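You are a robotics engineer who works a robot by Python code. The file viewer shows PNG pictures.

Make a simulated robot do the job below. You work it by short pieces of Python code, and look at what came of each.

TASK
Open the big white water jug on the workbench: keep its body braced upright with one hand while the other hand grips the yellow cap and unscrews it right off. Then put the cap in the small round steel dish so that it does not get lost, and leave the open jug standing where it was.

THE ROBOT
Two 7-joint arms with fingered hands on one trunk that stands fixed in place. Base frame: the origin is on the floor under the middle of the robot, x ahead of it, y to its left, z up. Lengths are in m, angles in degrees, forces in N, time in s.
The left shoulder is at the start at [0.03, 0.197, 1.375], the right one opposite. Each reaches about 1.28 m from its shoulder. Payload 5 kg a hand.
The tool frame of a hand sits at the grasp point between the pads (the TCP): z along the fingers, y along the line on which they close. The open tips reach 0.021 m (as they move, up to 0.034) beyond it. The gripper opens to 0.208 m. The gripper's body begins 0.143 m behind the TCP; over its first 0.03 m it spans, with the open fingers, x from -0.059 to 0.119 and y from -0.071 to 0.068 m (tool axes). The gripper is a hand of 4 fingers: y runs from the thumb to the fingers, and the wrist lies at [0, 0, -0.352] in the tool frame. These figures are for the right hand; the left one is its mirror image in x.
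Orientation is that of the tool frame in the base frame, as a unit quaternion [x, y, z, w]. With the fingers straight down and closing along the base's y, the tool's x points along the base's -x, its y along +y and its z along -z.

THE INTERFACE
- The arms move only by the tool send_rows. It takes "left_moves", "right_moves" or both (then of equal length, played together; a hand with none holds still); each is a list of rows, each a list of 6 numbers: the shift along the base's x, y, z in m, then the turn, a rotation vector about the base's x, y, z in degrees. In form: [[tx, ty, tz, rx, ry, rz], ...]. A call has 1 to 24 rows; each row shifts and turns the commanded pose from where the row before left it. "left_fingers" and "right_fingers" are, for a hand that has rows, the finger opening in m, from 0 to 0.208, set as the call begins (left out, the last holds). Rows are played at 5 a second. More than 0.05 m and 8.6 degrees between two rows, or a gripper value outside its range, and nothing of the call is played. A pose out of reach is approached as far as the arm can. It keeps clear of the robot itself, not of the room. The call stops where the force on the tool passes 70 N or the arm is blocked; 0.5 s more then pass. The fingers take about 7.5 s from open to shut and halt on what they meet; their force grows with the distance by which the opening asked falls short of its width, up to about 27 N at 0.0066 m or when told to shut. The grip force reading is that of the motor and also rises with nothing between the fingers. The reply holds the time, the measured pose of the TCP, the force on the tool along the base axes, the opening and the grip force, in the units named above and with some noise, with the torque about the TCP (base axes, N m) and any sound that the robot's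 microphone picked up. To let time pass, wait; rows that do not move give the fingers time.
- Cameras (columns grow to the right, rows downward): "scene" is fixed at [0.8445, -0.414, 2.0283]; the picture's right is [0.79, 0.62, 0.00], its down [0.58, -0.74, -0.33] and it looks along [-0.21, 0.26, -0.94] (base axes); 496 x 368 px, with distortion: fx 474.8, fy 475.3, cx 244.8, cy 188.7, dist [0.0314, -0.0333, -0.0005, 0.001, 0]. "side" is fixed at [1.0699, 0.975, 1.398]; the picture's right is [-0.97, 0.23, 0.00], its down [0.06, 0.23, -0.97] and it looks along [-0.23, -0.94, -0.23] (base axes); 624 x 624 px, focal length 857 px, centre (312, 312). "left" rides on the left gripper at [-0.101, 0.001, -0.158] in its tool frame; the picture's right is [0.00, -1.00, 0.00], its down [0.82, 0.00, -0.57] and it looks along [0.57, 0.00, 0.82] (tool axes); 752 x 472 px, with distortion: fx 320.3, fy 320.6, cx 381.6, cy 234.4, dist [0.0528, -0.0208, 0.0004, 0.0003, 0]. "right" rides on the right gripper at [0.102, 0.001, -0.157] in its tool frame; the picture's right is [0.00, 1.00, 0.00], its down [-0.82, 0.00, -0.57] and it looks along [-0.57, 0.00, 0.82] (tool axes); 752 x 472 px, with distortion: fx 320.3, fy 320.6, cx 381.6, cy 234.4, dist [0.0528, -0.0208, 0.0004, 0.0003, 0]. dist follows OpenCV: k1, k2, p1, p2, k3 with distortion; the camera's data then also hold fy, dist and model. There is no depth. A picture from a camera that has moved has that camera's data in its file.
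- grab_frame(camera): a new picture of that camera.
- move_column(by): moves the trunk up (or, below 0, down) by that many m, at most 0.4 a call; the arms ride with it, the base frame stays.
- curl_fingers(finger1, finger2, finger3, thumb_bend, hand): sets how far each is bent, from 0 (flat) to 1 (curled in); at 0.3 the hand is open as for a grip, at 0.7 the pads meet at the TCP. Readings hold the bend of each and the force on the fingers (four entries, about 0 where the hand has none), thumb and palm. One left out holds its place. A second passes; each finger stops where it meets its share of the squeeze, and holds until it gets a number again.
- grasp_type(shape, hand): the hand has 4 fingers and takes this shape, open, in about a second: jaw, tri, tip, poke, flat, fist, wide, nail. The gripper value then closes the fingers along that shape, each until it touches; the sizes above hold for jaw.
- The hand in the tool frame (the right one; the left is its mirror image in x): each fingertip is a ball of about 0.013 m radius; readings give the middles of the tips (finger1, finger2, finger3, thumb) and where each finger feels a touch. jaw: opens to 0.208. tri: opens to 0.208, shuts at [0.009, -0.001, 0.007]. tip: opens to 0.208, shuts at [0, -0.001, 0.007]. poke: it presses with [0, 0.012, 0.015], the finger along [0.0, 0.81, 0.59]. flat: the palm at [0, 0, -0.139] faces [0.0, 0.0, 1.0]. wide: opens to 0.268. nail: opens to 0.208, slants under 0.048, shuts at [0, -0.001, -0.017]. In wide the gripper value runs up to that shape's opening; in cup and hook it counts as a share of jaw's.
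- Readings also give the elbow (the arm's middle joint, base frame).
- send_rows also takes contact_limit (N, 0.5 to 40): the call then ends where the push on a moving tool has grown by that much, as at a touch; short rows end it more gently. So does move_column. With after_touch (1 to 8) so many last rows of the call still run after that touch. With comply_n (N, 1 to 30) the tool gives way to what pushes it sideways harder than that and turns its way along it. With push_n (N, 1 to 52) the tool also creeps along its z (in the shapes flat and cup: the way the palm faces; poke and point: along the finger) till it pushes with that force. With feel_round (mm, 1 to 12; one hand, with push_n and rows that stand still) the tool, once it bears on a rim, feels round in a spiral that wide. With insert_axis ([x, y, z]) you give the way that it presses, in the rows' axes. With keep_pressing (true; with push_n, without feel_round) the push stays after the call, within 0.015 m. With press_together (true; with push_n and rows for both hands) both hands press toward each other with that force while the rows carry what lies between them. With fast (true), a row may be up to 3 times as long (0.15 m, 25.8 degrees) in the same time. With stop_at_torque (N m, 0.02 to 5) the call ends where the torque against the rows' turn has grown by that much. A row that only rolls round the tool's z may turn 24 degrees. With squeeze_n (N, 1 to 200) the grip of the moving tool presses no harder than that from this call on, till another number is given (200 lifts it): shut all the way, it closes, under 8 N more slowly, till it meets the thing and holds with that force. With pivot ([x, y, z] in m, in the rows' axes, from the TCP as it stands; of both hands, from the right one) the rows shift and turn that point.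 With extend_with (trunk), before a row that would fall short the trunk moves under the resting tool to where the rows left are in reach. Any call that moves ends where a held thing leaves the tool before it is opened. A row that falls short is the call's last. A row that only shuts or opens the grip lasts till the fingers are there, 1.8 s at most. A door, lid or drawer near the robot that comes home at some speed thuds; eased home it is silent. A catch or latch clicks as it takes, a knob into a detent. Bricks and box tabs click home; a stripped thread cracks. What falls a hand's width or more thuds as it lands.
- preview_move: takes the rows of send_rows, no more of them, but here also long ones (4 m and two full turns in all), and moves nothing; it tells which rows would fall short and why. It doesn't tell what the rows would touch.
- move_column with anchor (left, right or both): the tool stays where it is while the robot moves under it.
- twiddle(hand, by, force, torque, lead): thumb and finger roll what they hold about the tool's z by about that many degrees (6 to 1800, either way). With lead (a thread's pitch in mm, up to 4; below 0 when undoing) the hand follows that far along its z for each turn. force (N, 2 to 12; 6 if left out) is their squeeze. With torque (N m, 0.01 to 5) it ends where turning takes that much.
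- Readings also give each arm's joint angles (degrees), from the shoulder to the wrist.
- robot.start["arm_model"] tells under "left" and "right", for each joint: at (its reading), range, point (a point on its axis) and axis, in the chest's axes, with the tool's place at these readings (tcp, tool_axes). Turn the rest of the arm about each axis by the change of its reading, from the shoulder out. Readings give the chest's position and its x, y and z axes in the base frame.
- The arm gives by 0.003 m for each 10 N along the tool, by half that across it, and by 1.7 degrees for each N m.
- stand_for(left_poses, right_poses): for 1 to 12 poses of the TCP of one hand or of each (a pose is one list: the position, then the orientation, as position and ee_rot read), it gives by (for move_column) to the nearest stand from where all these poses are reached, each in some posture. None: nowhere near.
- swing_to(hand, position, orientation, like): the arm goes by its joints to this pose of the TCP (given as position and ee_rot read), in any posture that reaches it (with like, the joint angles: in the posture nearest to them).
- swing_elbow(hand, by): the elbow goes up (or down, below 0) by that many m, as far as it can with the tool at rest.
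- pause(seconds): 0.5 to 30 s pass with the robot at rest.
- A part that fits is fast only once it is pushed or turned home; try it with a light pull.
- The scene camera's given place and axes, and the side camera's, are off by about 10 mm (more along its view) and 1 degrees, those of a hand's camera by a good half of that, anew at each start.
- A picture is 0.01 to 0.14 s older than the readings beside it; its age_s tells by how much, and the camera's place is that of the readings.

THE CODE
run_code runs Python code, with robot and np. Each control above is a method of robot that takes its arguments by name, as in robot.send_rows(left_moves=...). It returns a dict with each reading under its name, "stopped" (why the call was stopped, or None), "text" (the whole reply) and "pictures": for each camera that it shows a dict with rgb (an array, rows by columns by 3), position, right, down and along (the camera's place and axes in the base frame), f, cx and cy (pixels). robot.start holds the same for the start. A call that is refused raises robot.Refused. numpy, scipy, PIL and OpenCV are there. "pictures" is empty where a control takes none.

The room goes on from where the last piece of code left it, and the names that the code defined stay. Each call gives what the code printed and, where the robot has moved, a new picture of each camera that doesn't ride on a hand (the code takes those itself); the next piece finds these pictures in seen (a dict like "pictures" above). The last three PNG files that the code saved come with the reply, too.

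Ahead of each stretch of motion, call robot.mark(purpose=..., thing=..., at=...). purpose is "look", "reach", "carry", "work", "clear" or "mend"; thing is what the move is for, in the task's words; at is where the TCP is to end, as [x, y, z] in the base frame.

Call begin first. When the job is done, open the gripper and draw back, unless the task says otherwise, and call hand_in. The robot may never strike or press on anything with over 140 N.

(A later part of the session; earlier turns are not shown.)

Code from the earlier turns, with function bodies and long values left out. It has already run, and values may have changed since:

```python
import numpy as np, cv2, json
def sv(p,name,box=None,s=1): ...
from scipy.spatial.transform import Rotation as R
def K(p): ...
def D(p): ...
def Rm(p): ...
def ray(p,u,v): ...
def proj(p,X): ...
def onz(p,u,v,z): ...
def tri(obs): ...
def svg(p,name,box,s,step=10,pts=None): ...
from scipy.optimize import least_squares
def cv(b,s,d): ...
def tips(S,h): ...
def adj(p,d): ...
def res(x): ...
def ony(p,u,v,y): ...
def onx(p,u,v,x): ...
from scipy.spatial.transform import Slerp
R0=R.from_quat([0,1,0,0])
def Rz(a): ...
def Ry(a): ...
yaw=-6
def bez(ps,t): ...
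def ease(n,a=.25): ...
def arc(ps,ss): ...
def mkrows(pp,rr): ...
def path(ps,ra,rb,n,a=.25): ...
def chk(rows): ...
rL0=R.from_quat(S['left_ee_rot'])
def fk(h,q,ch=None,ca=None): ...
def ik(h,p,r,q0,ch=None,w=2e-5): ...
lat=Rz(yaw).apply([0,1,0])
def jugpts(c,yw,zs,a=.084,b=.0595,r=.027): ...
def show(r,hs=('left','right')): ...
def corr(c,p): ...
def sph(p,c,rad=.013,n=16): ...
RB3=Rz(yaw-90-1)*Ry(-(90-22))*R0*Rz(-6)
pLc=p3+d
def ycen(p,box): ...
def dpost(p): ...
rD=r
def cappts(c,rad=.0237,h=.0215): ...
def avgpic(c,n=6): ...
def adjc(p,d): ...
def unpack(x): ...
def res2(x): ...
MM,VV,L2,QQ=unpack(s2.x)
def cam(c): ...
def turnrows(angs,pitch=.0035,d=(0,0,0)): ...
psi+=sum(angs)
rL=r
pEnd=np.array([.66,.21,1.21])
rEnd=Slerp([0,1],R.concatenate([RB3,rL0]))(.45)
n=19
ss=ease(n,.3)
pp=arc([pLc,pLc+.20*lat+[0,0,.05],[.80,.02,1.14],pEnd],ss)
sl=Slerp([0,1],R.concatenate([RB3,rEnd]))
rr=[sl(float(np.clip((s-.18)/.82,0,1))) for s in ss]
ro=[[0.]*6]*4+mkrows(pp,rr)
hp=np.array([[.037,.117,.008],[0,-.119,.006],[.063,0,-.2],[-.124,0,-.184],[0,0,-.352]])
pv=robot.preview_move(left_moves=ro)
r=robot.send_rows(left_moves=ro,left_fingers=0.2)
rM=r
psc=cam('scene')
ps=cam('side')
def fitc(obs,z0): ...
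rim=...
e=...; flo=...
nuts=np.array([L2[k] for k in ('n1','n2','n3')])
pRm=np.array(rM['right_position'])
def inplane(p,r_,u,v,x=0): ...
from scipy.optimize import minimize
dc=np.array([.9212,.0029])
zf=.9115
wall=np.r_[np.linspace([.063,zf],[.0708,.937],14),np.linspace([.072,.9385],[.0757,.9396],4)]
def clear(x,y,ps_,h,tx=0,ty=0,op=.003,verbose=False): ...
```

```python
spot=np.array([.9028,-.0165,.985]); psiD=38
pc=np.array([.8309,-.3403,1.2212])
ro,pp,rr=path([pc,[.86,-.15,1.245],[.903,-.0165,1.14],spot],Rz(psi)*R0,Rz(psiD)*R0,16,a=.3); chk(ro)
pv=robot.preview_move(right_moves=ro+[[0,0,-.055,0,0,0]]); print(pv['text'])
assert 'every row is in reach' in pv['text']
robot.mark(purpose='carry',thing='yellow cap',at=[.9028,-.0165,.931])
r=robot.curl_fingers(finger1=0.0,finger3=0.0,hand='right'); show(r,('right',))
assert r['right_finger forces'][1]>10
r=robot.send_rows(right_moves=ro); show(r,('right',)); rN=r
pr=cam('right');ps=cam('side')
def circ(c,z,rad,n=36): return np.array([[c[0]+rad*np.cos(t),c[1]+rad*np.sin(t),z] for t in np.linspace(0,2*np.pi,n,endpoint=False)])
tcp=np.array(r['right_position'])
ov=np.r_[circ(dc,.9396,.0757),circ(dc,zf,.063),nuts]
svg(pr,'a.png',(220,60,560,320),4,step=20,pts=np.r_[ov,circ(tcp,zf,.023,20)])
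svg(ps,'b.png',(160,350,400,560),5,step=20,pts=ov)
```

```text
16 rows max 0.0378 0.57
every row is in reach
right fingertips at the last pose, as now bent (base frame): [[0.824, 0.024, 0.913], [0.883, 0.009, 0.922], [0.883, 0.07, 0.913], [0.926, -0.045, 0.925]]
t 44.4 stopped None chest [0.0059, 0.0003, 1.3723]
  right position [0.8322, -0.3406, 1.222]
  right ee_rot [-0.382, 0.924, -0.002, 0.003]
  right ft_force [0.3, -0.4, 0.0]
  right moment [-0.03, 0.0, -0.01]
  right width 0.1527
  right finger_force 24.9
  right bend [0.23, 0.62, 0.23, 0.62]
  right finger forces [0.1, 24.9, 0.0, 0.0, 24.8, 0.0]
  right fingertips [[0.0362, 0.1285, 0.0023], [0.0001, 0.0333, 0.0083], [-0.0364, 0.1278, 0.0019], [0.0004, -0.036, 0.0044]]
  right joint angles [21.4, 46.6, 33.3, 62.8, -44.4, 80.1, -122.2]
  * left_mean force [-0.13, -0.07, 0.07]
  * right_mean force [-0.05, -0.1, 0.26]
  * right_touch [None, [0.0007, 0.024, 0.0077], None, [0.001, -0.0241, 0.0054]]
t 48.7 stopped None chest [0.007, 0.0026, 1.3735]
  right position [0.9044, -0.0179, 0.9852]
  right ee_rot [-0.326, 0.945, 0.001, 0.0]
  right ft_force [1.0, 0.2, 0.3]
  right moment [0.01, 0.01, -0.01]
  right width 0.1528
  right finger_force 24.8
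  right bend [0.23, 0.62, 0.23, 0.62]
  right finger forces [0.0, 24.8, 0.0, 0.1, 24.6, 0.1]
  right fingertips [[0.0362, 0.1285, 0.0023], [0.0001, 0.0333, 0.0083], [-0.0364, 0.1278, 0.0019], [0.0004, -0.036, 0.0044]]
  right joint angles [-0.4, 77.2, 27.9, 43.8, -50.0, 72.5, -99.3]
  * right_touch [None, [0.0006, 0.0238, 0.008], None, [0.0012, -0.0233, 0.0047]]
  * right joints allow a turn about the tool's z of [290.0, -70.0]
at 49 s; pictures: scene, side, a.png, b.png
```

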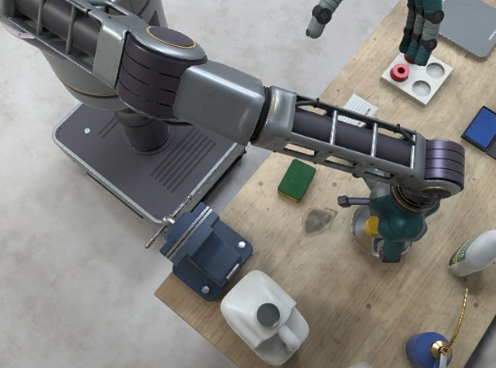

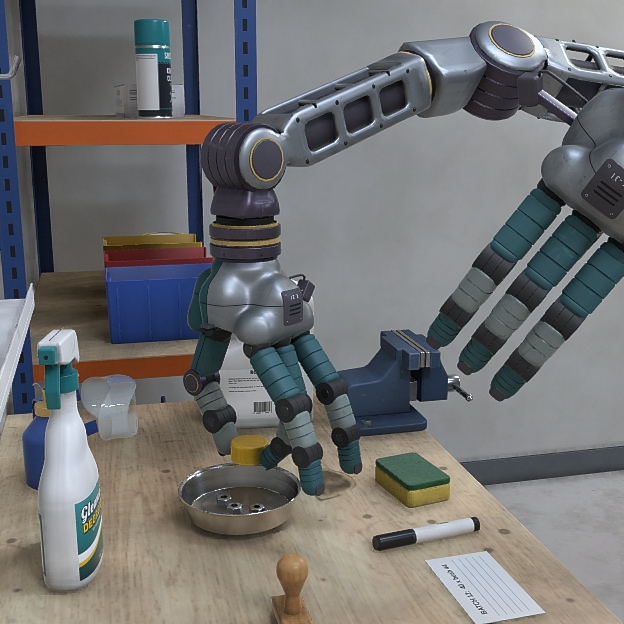

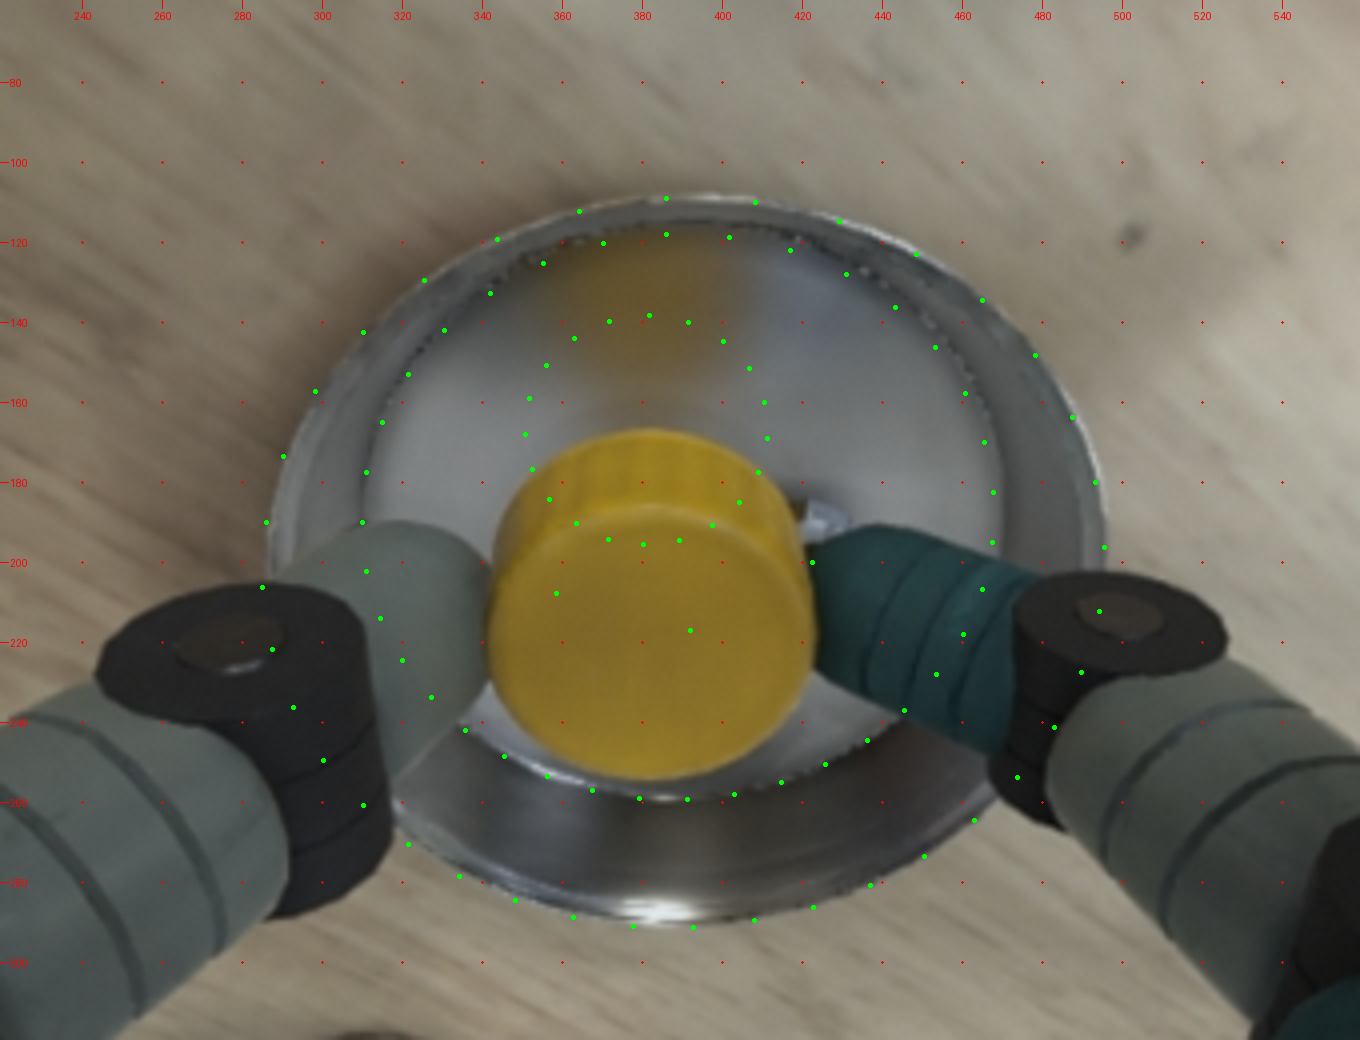

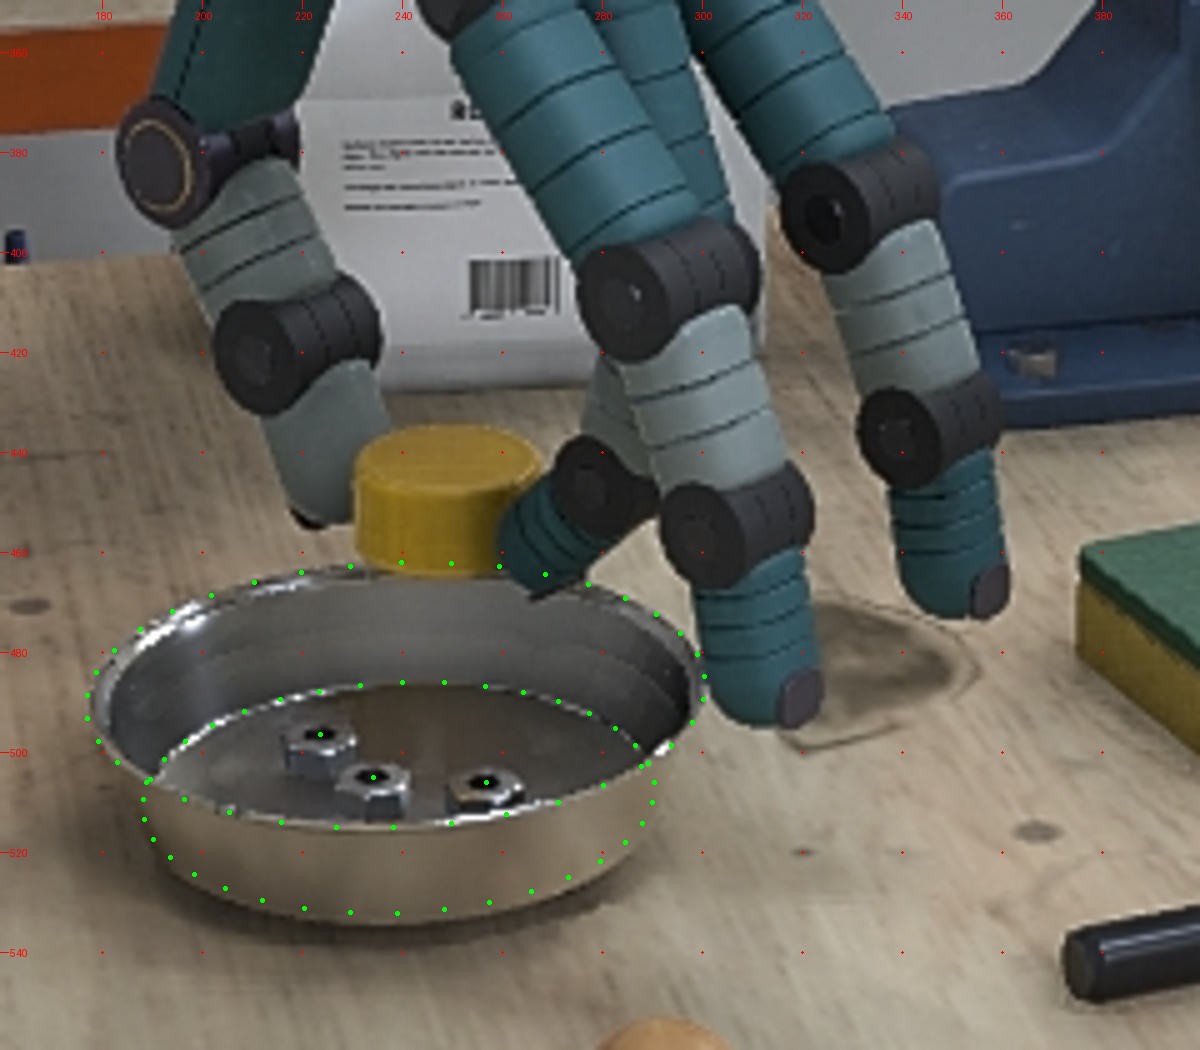

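```python
dz=[.004]+[.005]*7+[.004,.004,.003,.002,.0015,.001]; print(sum(dz))
ro=[[-.0021/5*(i<5),.0008/5*(i<5),-z,0,0,0] for i,z in enumerate(dz)]
r=robot.send_rows(right_moves=ro,contact_limit=3); show(r,('right',)); rO=r
pr=cam('right');ps=cam('side')
svg(pr,'a.png',(220,80,560,360),4,step=20,pts=ov)
svg(ps,'b.png',(160,410,400,570),5,step=20,pts=ov)
```

```text
0.0545
t 51.6 stopped stopped in row 12 (right hand): the force on the tool changed by as much as was asked; the commanded pose now lies on the row's line, as far along as the tool got chest [0.0069, 0.0027, 1.3734]
  right position [0.9021, -0.0165, 0.9365]
  right ee_rot [-0.326, 0.945, 0.0, 0.0]
  right ft_force [0.2, -0.8, 0.1]
  right moment [-0.02, 0.0, -0.03]
  right width 0.1526
  right finger_force 25.8
  right bend [0.23, 0.62, 0.23, 0.62]
  right finger forces [0.0, 25.6, 0.1, 0.0, 25.8, 0.1]
  right fingertips [[0.0362, 0.1285, 0.0023], [-0.0003, 0.0341, 0.0081], [-0.0364, 0.1278, 0.0019], [-0.0003, -0.0347, 0.0054]]
  right joint angles [0.0, 80.4, 26.7, 42.8, -50.3, 69.6, -99.4]
  * right_touch [None, [0.0007, 0.0228, 0.0077], None, [0.0014, -0.0236, 0.0059]]
  * right joints allow a turn about the tool's z of [290.0, -70.0]
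  * stopped in row 12 (right hand) the force on the tool changed by as much as was asked; the commanded pose now lies on the row's line, as far along as the tool got
at 52 s; pictures: scene, side, a.png, b.png
```

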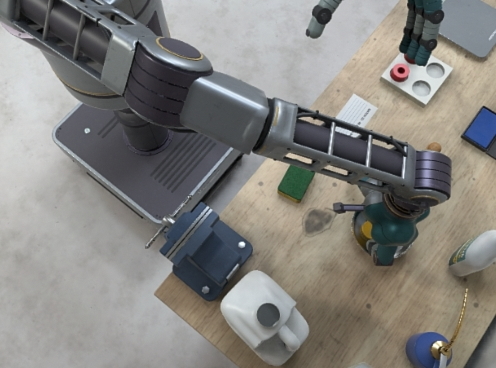

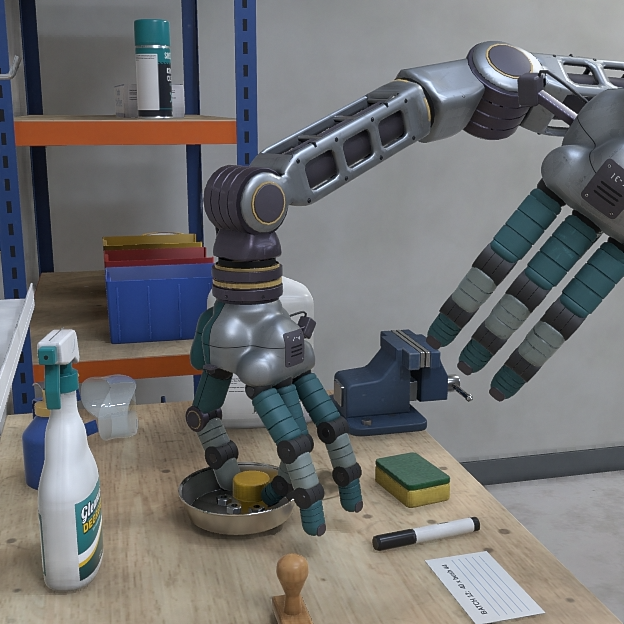

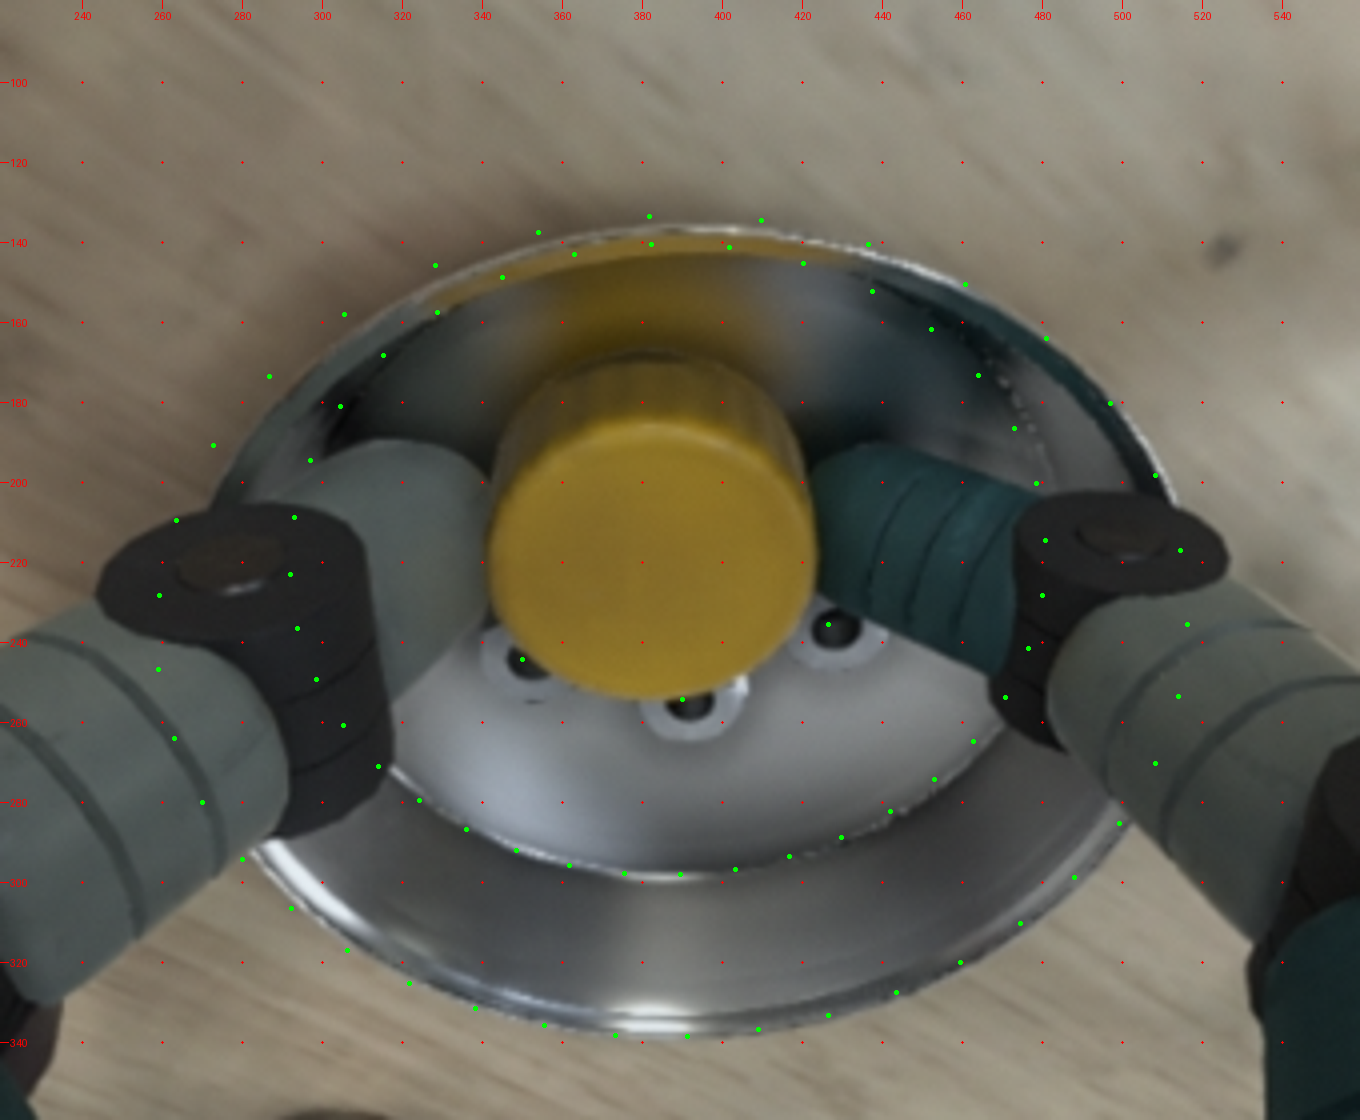

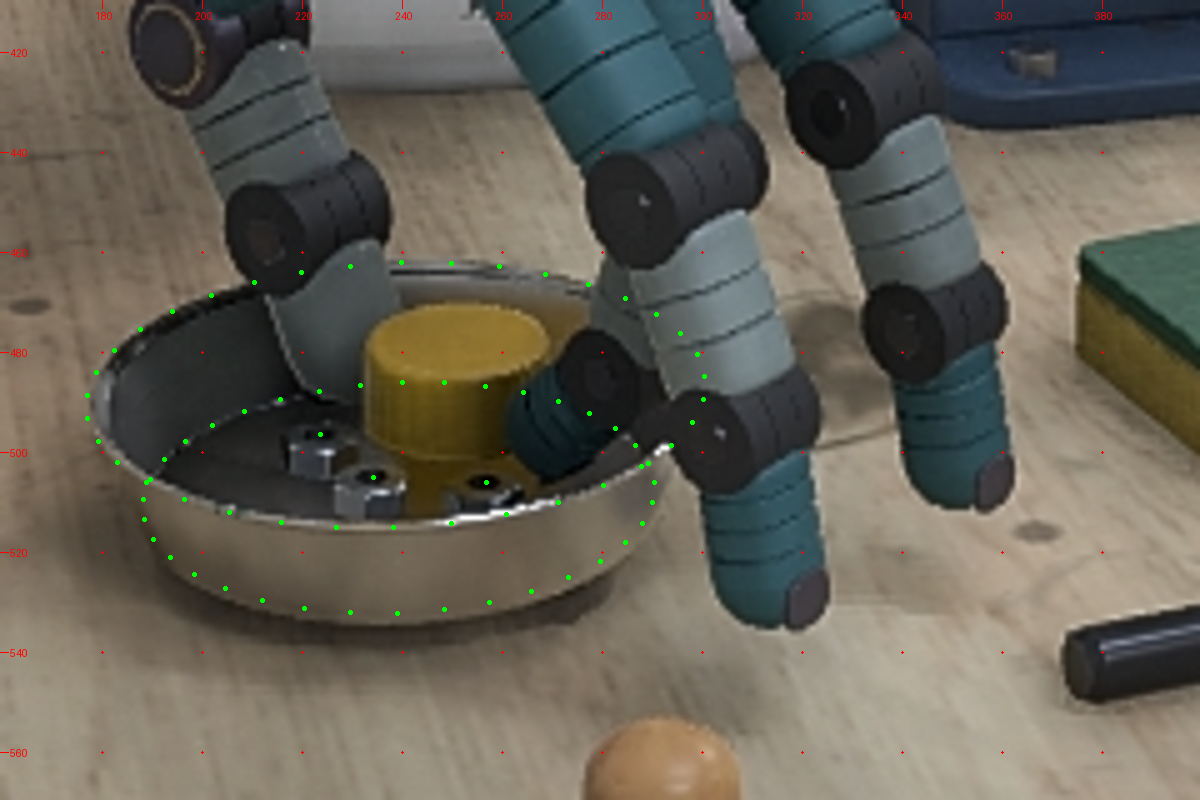

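```python
robot.mark(purpose='clear',thing='yellow cap',at=[.902,-.0165,.9365])
r=robot.curl_fingers(finger2=0.607,thumb_bend=0.597,hand='right'); show(r,('right',)); rP=r
pr=cam('right');ps=cam('side')
svg(pr,'a.png',(220,80,560,360),4,step=20,pts=ov)
svg(ps,'b.png',(160,410,400,570),5,step=20,pts=ov)
```

```text
t 52.8 stopped None chest [0.0067, 0.0026, 1.3735]
  right position [0.9034, -0.0179, 0.9391]
  right ee_rot [-0.326, 0.945, -0.001, 0.002]
  right ft_force [0.9, -0.9, 5.9]
  right moment [-0.11, -0.03, -0.01]
  right width 0.1929
  right finger_force 2.2
  right bend [0.02, 0.6, 0.02, 0.62]
  right finger forces [0.0, 0.1, 0.1, 0.0, 4.6, 0.0]
  right fingertips [[0.038, 0.1605, -0.018], [0.0002, 0.0398, 0.0087], [-0.0361, 0.1607, -0.0178], [-0.0003, -0.0426, 0.0078]]
  right joint angles [0.0, 80.3, 26.7, 42.8, -50.4, 69.7, -99.4]
  * left_mean force [-0.01, 0.09, -0.05]
  * right_mean force [-0.55, 1.81, 2.16]
  * right_touch [None, None, None, [0.0015, -0.0479, 0.0258]]
at 53 s; pictures: scene, side, a.png, b.png
```

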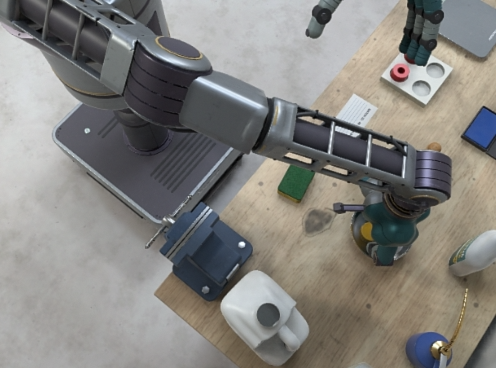

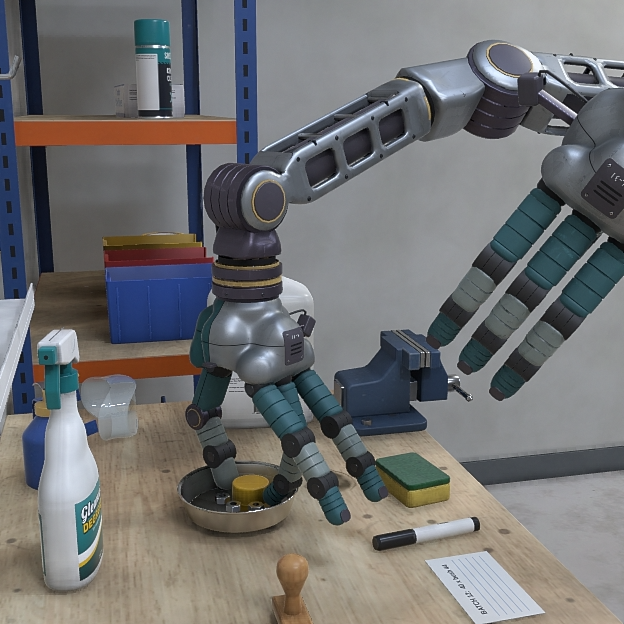

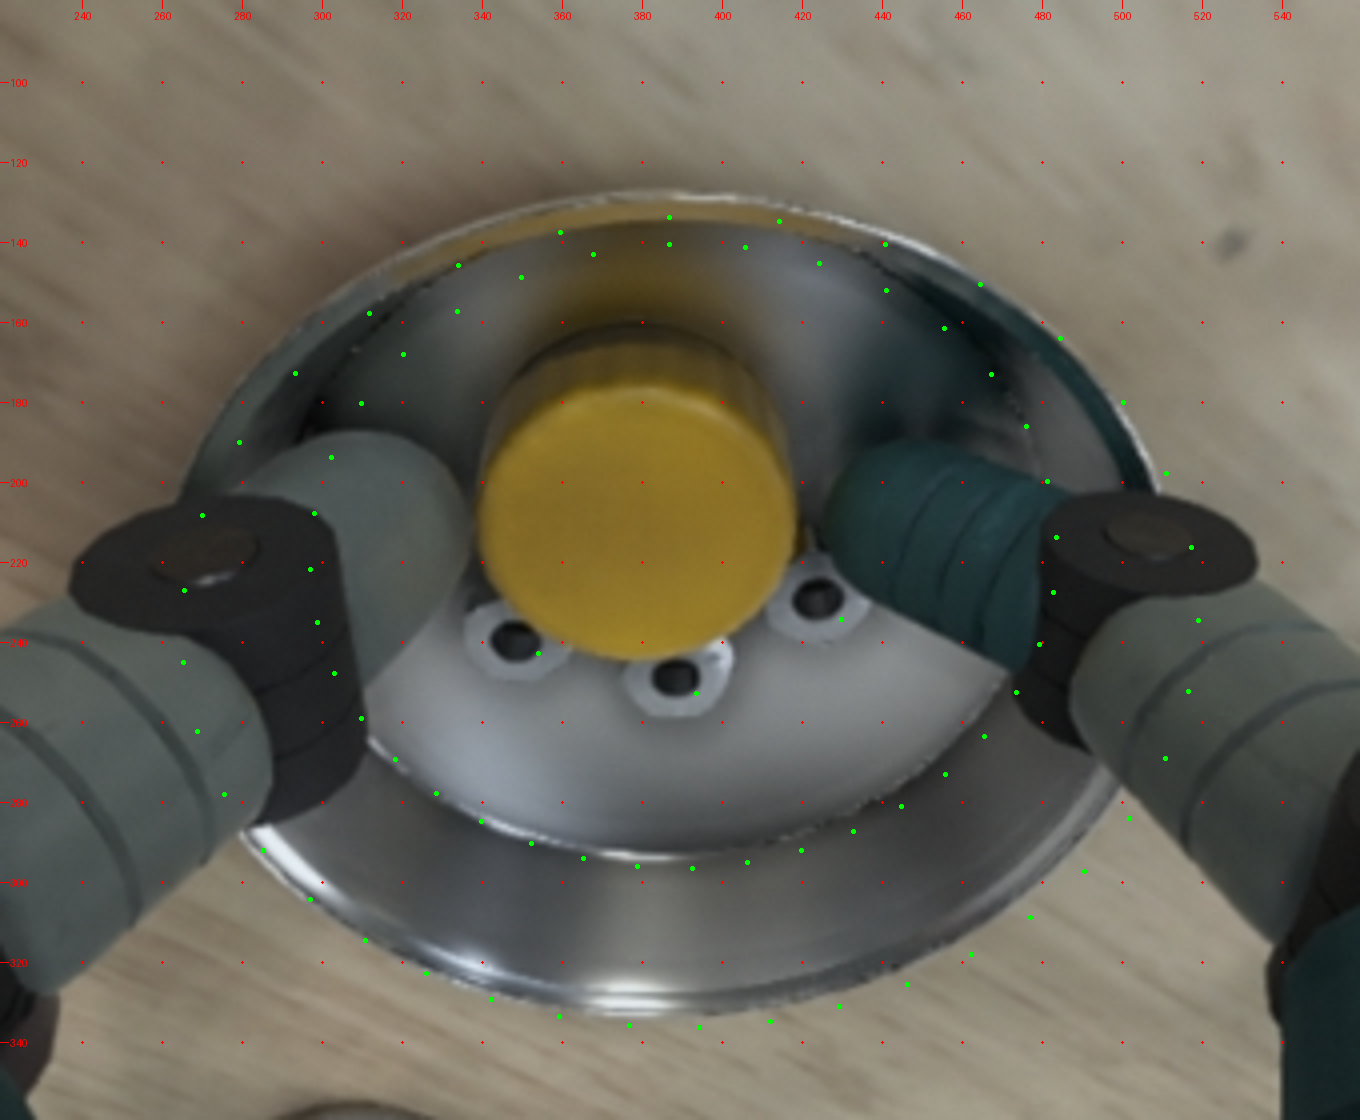

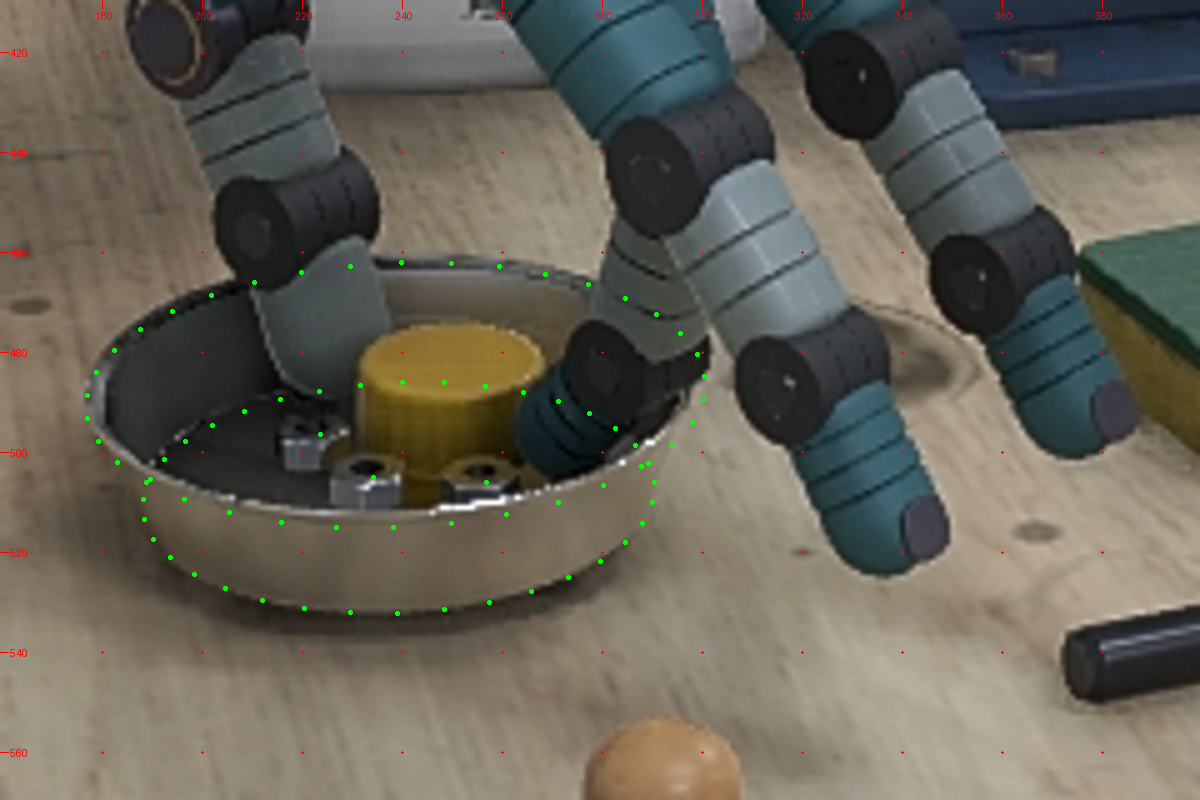

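```python
ro=[[0,0,z,0,0,0] for z in (.002,.003,.005,.008,.012,.016)]+[[-.003,-.002,.02,0,0,0],[-.008,-.005,.024,0,0,0],[-.014,-.009,.025,0,0,0],[-.02,-.012,.025,0,0,0],[-.023,-.014,.023,0,0,0],[-.024,-.015,.02,0,0,0],[-.022,-.014,.016,0,0,0],[-.017,-.011,.011,0,0,0],[-.011,-.007,.006,0,0,0],[-.005,-.003,.002,0,0,0]]
end=np.array([.9025,-.0168,.9365])+np.array(ro)[:,:3].sum(0); print(end)
pv=robot.preview_move(right_moves=ro); print(pv['text'])
assert 'every row is in reach' in pv['text']
robot.mark(purpose='clear',thing='yellow cap',at=[float(x) for x in end])
r=robot.send_rows(right_moves=ro); show(r); rQ=r
pr=cam('right');ps=cam('side');psc=cam('scene')
svg(pr,'a.png',(0,0,752,472),2,step=40,pts=ov)
svg(ps,'b.png',(140,230,400,570),3.5,step=20,pts=ov)
svg(psc,'c.png',(190,150,450,368),5,step=20,pts=np.r_[ov,jugpts(L2['cap'],yaw,[1.012,1.10])])
```

```text
[ 0.7555 -0.1088  1.1545]
every row is in reach
right fingertips at the last pose, as now bent (base frame): [[0.624, -0.001, 1.175], [0.731, -0.078, 1.147], [0.683, 0.044, 1.175], [0.782, -0.143, 1.15]]
t 54.0 stopped stopped in row 3 (right hand): the held thing left the tool; the commanded pose is now the measured one chest [0.0069, 0.0027, 1.3735]
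  left position [0.657, 0.2121, 1.2132]
  left ee_rot [0.363, 0.865, -0.272, 0.213]
  left ft_force [0.4, 0.2, -0.3]
  left moment [0.0, 0.0, -0.02]
  left width 0.1991
  left finger_force 0.1
  left bend [0.31, 0.31, 0.32, 0.32]
  left finger forces [0.0, 0.1, 0.0, 0.0, 0.0, 0.0]
  left fingertips [[-0.0365, 0.1122, 0.0088], [0.0, 0.1138, 0.0078], [0.037, 0.113, 0.0084], [0.0, -0.1164, 0.0049]]
  left joint angles [56.5, 30.1, 50.3, 107.1, -2.7, 46.0, 32.6]
  right position [0.902, -0.0158, 0.9441]
  right ee_rot [-0.326, 0.945, 0.0, 0.001]
  right ft_force [0.3, 0.3, 0.0]
  right moment [-0.02, -0.03, -0.02]
  right width 0.1956
  right finger_force 0.1
  right bend [0.0, 0.6, 0.0, 0.6]
  right finger forces [0.0, 0.0, 0.1, 0.1, 0.0, 0.0]
  right fingertips [[0.0371, 0.1639, -0.0203], [-0.0007, 0.0397, 0.0089], [-0.0376, 0.164, -0.0199], [0.0, -0.0421, 0.0059]]
  right joint angles [-0.1, 79.7, 26.7, 43.3, -50.1, 69.8, -99.2]
  * right joints allow a turn about the tool's z of [290.0, -70.0]
  * stopped in row 3 (right hand) the held thing left the tool; the commanded pose is now the measured one
at 54 s; pictures: scene, side, a.png, b.png, c.png
```

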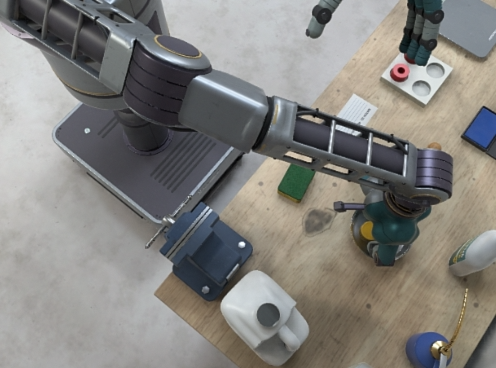

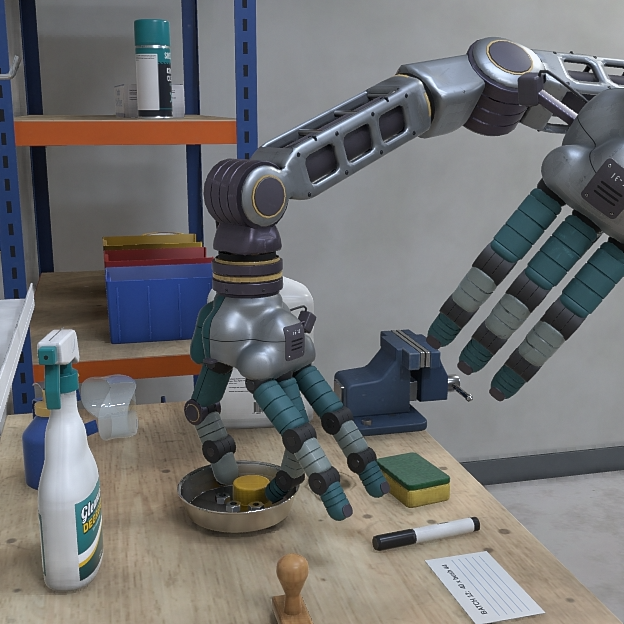

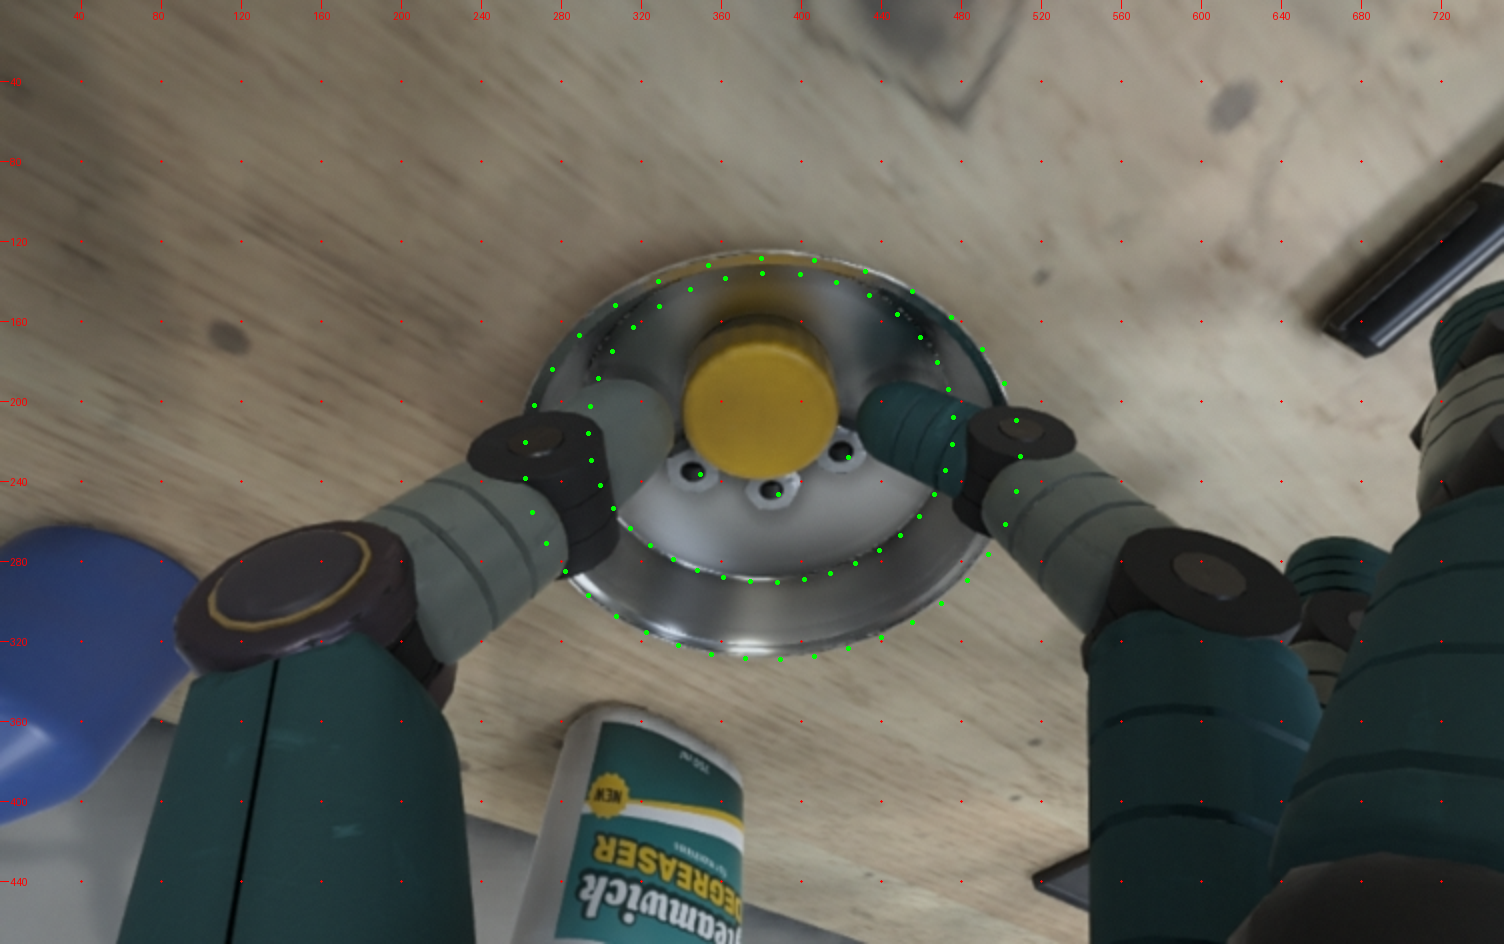

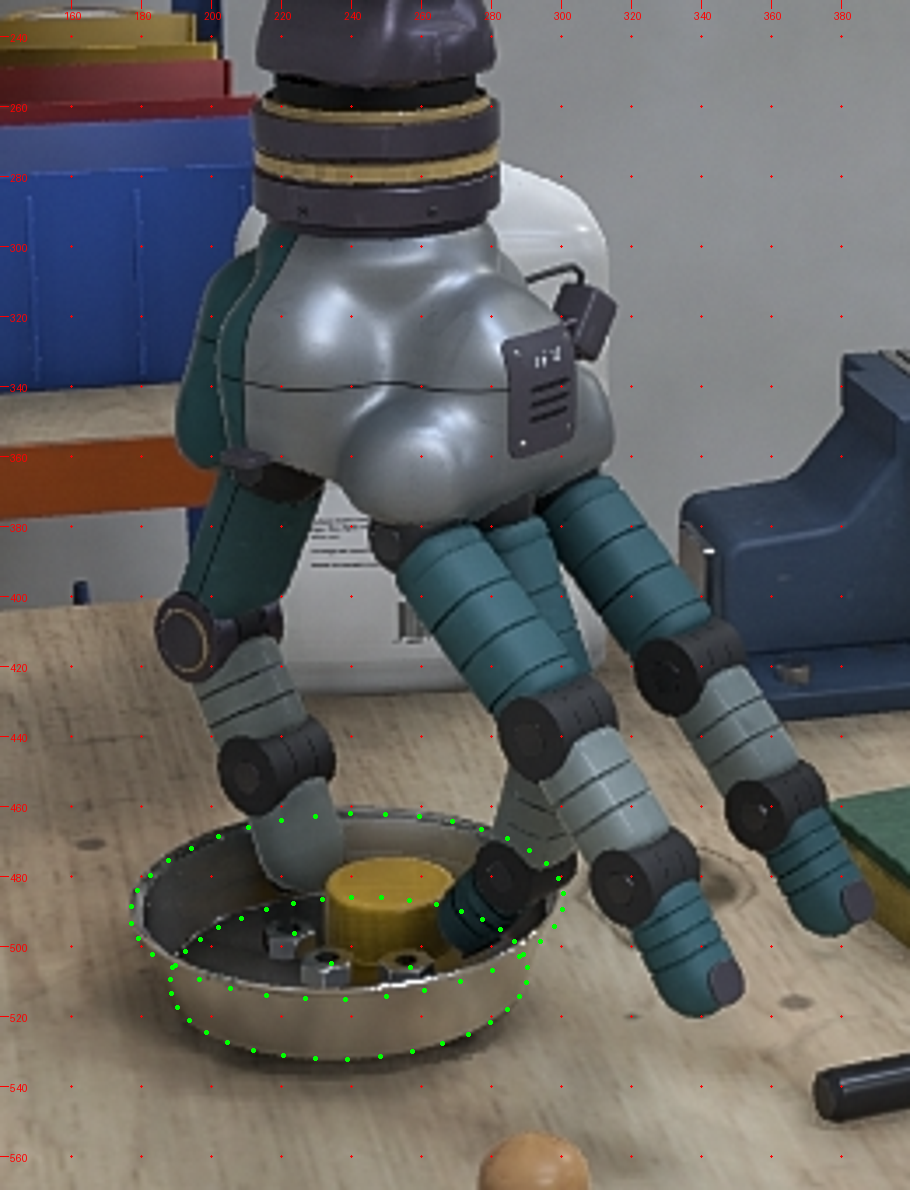

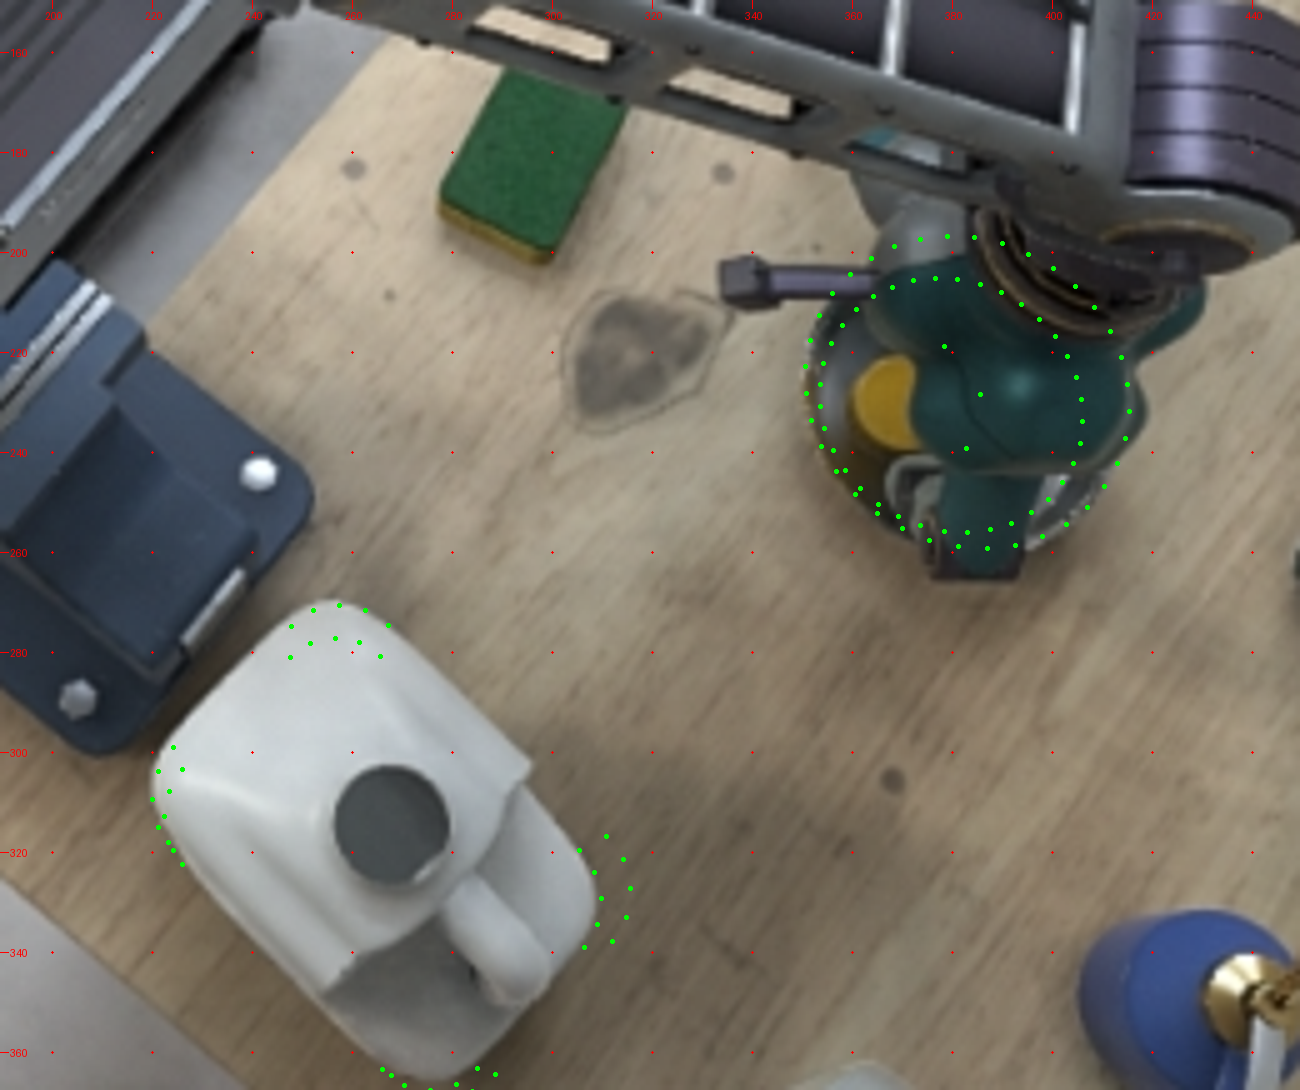

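```python
ro=[[0,0,z,0,0,0] for z in (.012,.018,.022)]+[[-.005,-.003,.024,0,0,0],[-.013,-.008,.025,0,0,0],[-.02,-.012,.025,0,0,0],[-.023,-.014,.023,0,0,0],[-.024,-.015,.02,0,0,0],[-.022,-.014,.016,0,0,0],[-.017,-.011,.011,0,0,0],[-.011,-.007,.006,0,0,0],[-.005,-.003,.002,0,0,0]]
end=np.array(rQ['right_position'])+np.array(ro)[:,:3].sum(0); print(end)
robot.mark(purpose='clear',thing='yellow cap',at=[float(x) for x in end])
r=robot.send_rows(right_moves=ro,right_fingers=0.11); show(r,('right',)); rR=r
pr=cam('right');ps=cam('side');psc=cam('scene')
svg(pr,'a.png',(0,0,752,472),2,step=40)
svg(ps,'b.png',(140,230,400,570),3.5,step=20,pts=ov)
svg(psc,'c.png',(190,150,450,368),5,step=20,pts=np.r_[ov,jugpts(L2['cap'],yaw,[1.012,1.10])])
```

```text
[ 0.762  -0.1028  1.1481]
t 56.9 stopped None chest [0.0061, 0.001, 1.3738]
  right position [0.7616, -0.1029, 1.1482]
  right ee_rot [-0.325, 0.946, 0.0, 0.001]
  right ft_force [-0.6, -0.2, 0.8]
  right moment [0.03, 0.04, 0.0]
  right width 0.1097
  right finger_force 0.1
  right bend [0.0, 0.49, 0.0, 0.49]
  right finger forces [0.0, 0.0, 0.0, 0.0, 0.1, 0.0]
  right fingertips [[0.0371, 0.1639, -0.0203], [0.0001, 0.0674, 0.0085], [-0.0376, 0.164, -0.0199], [0.0001, -0.0698, 0.0062]]
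  right joint angles [9.2, 46.8, 30.9, 83.8, -45.6, 67.4, -90.6]
  * right joints allow a turn about the tool's z of [330.0, -90.0]
at 57 s; pictures: scene, side, a.png, b.png, c.png
```

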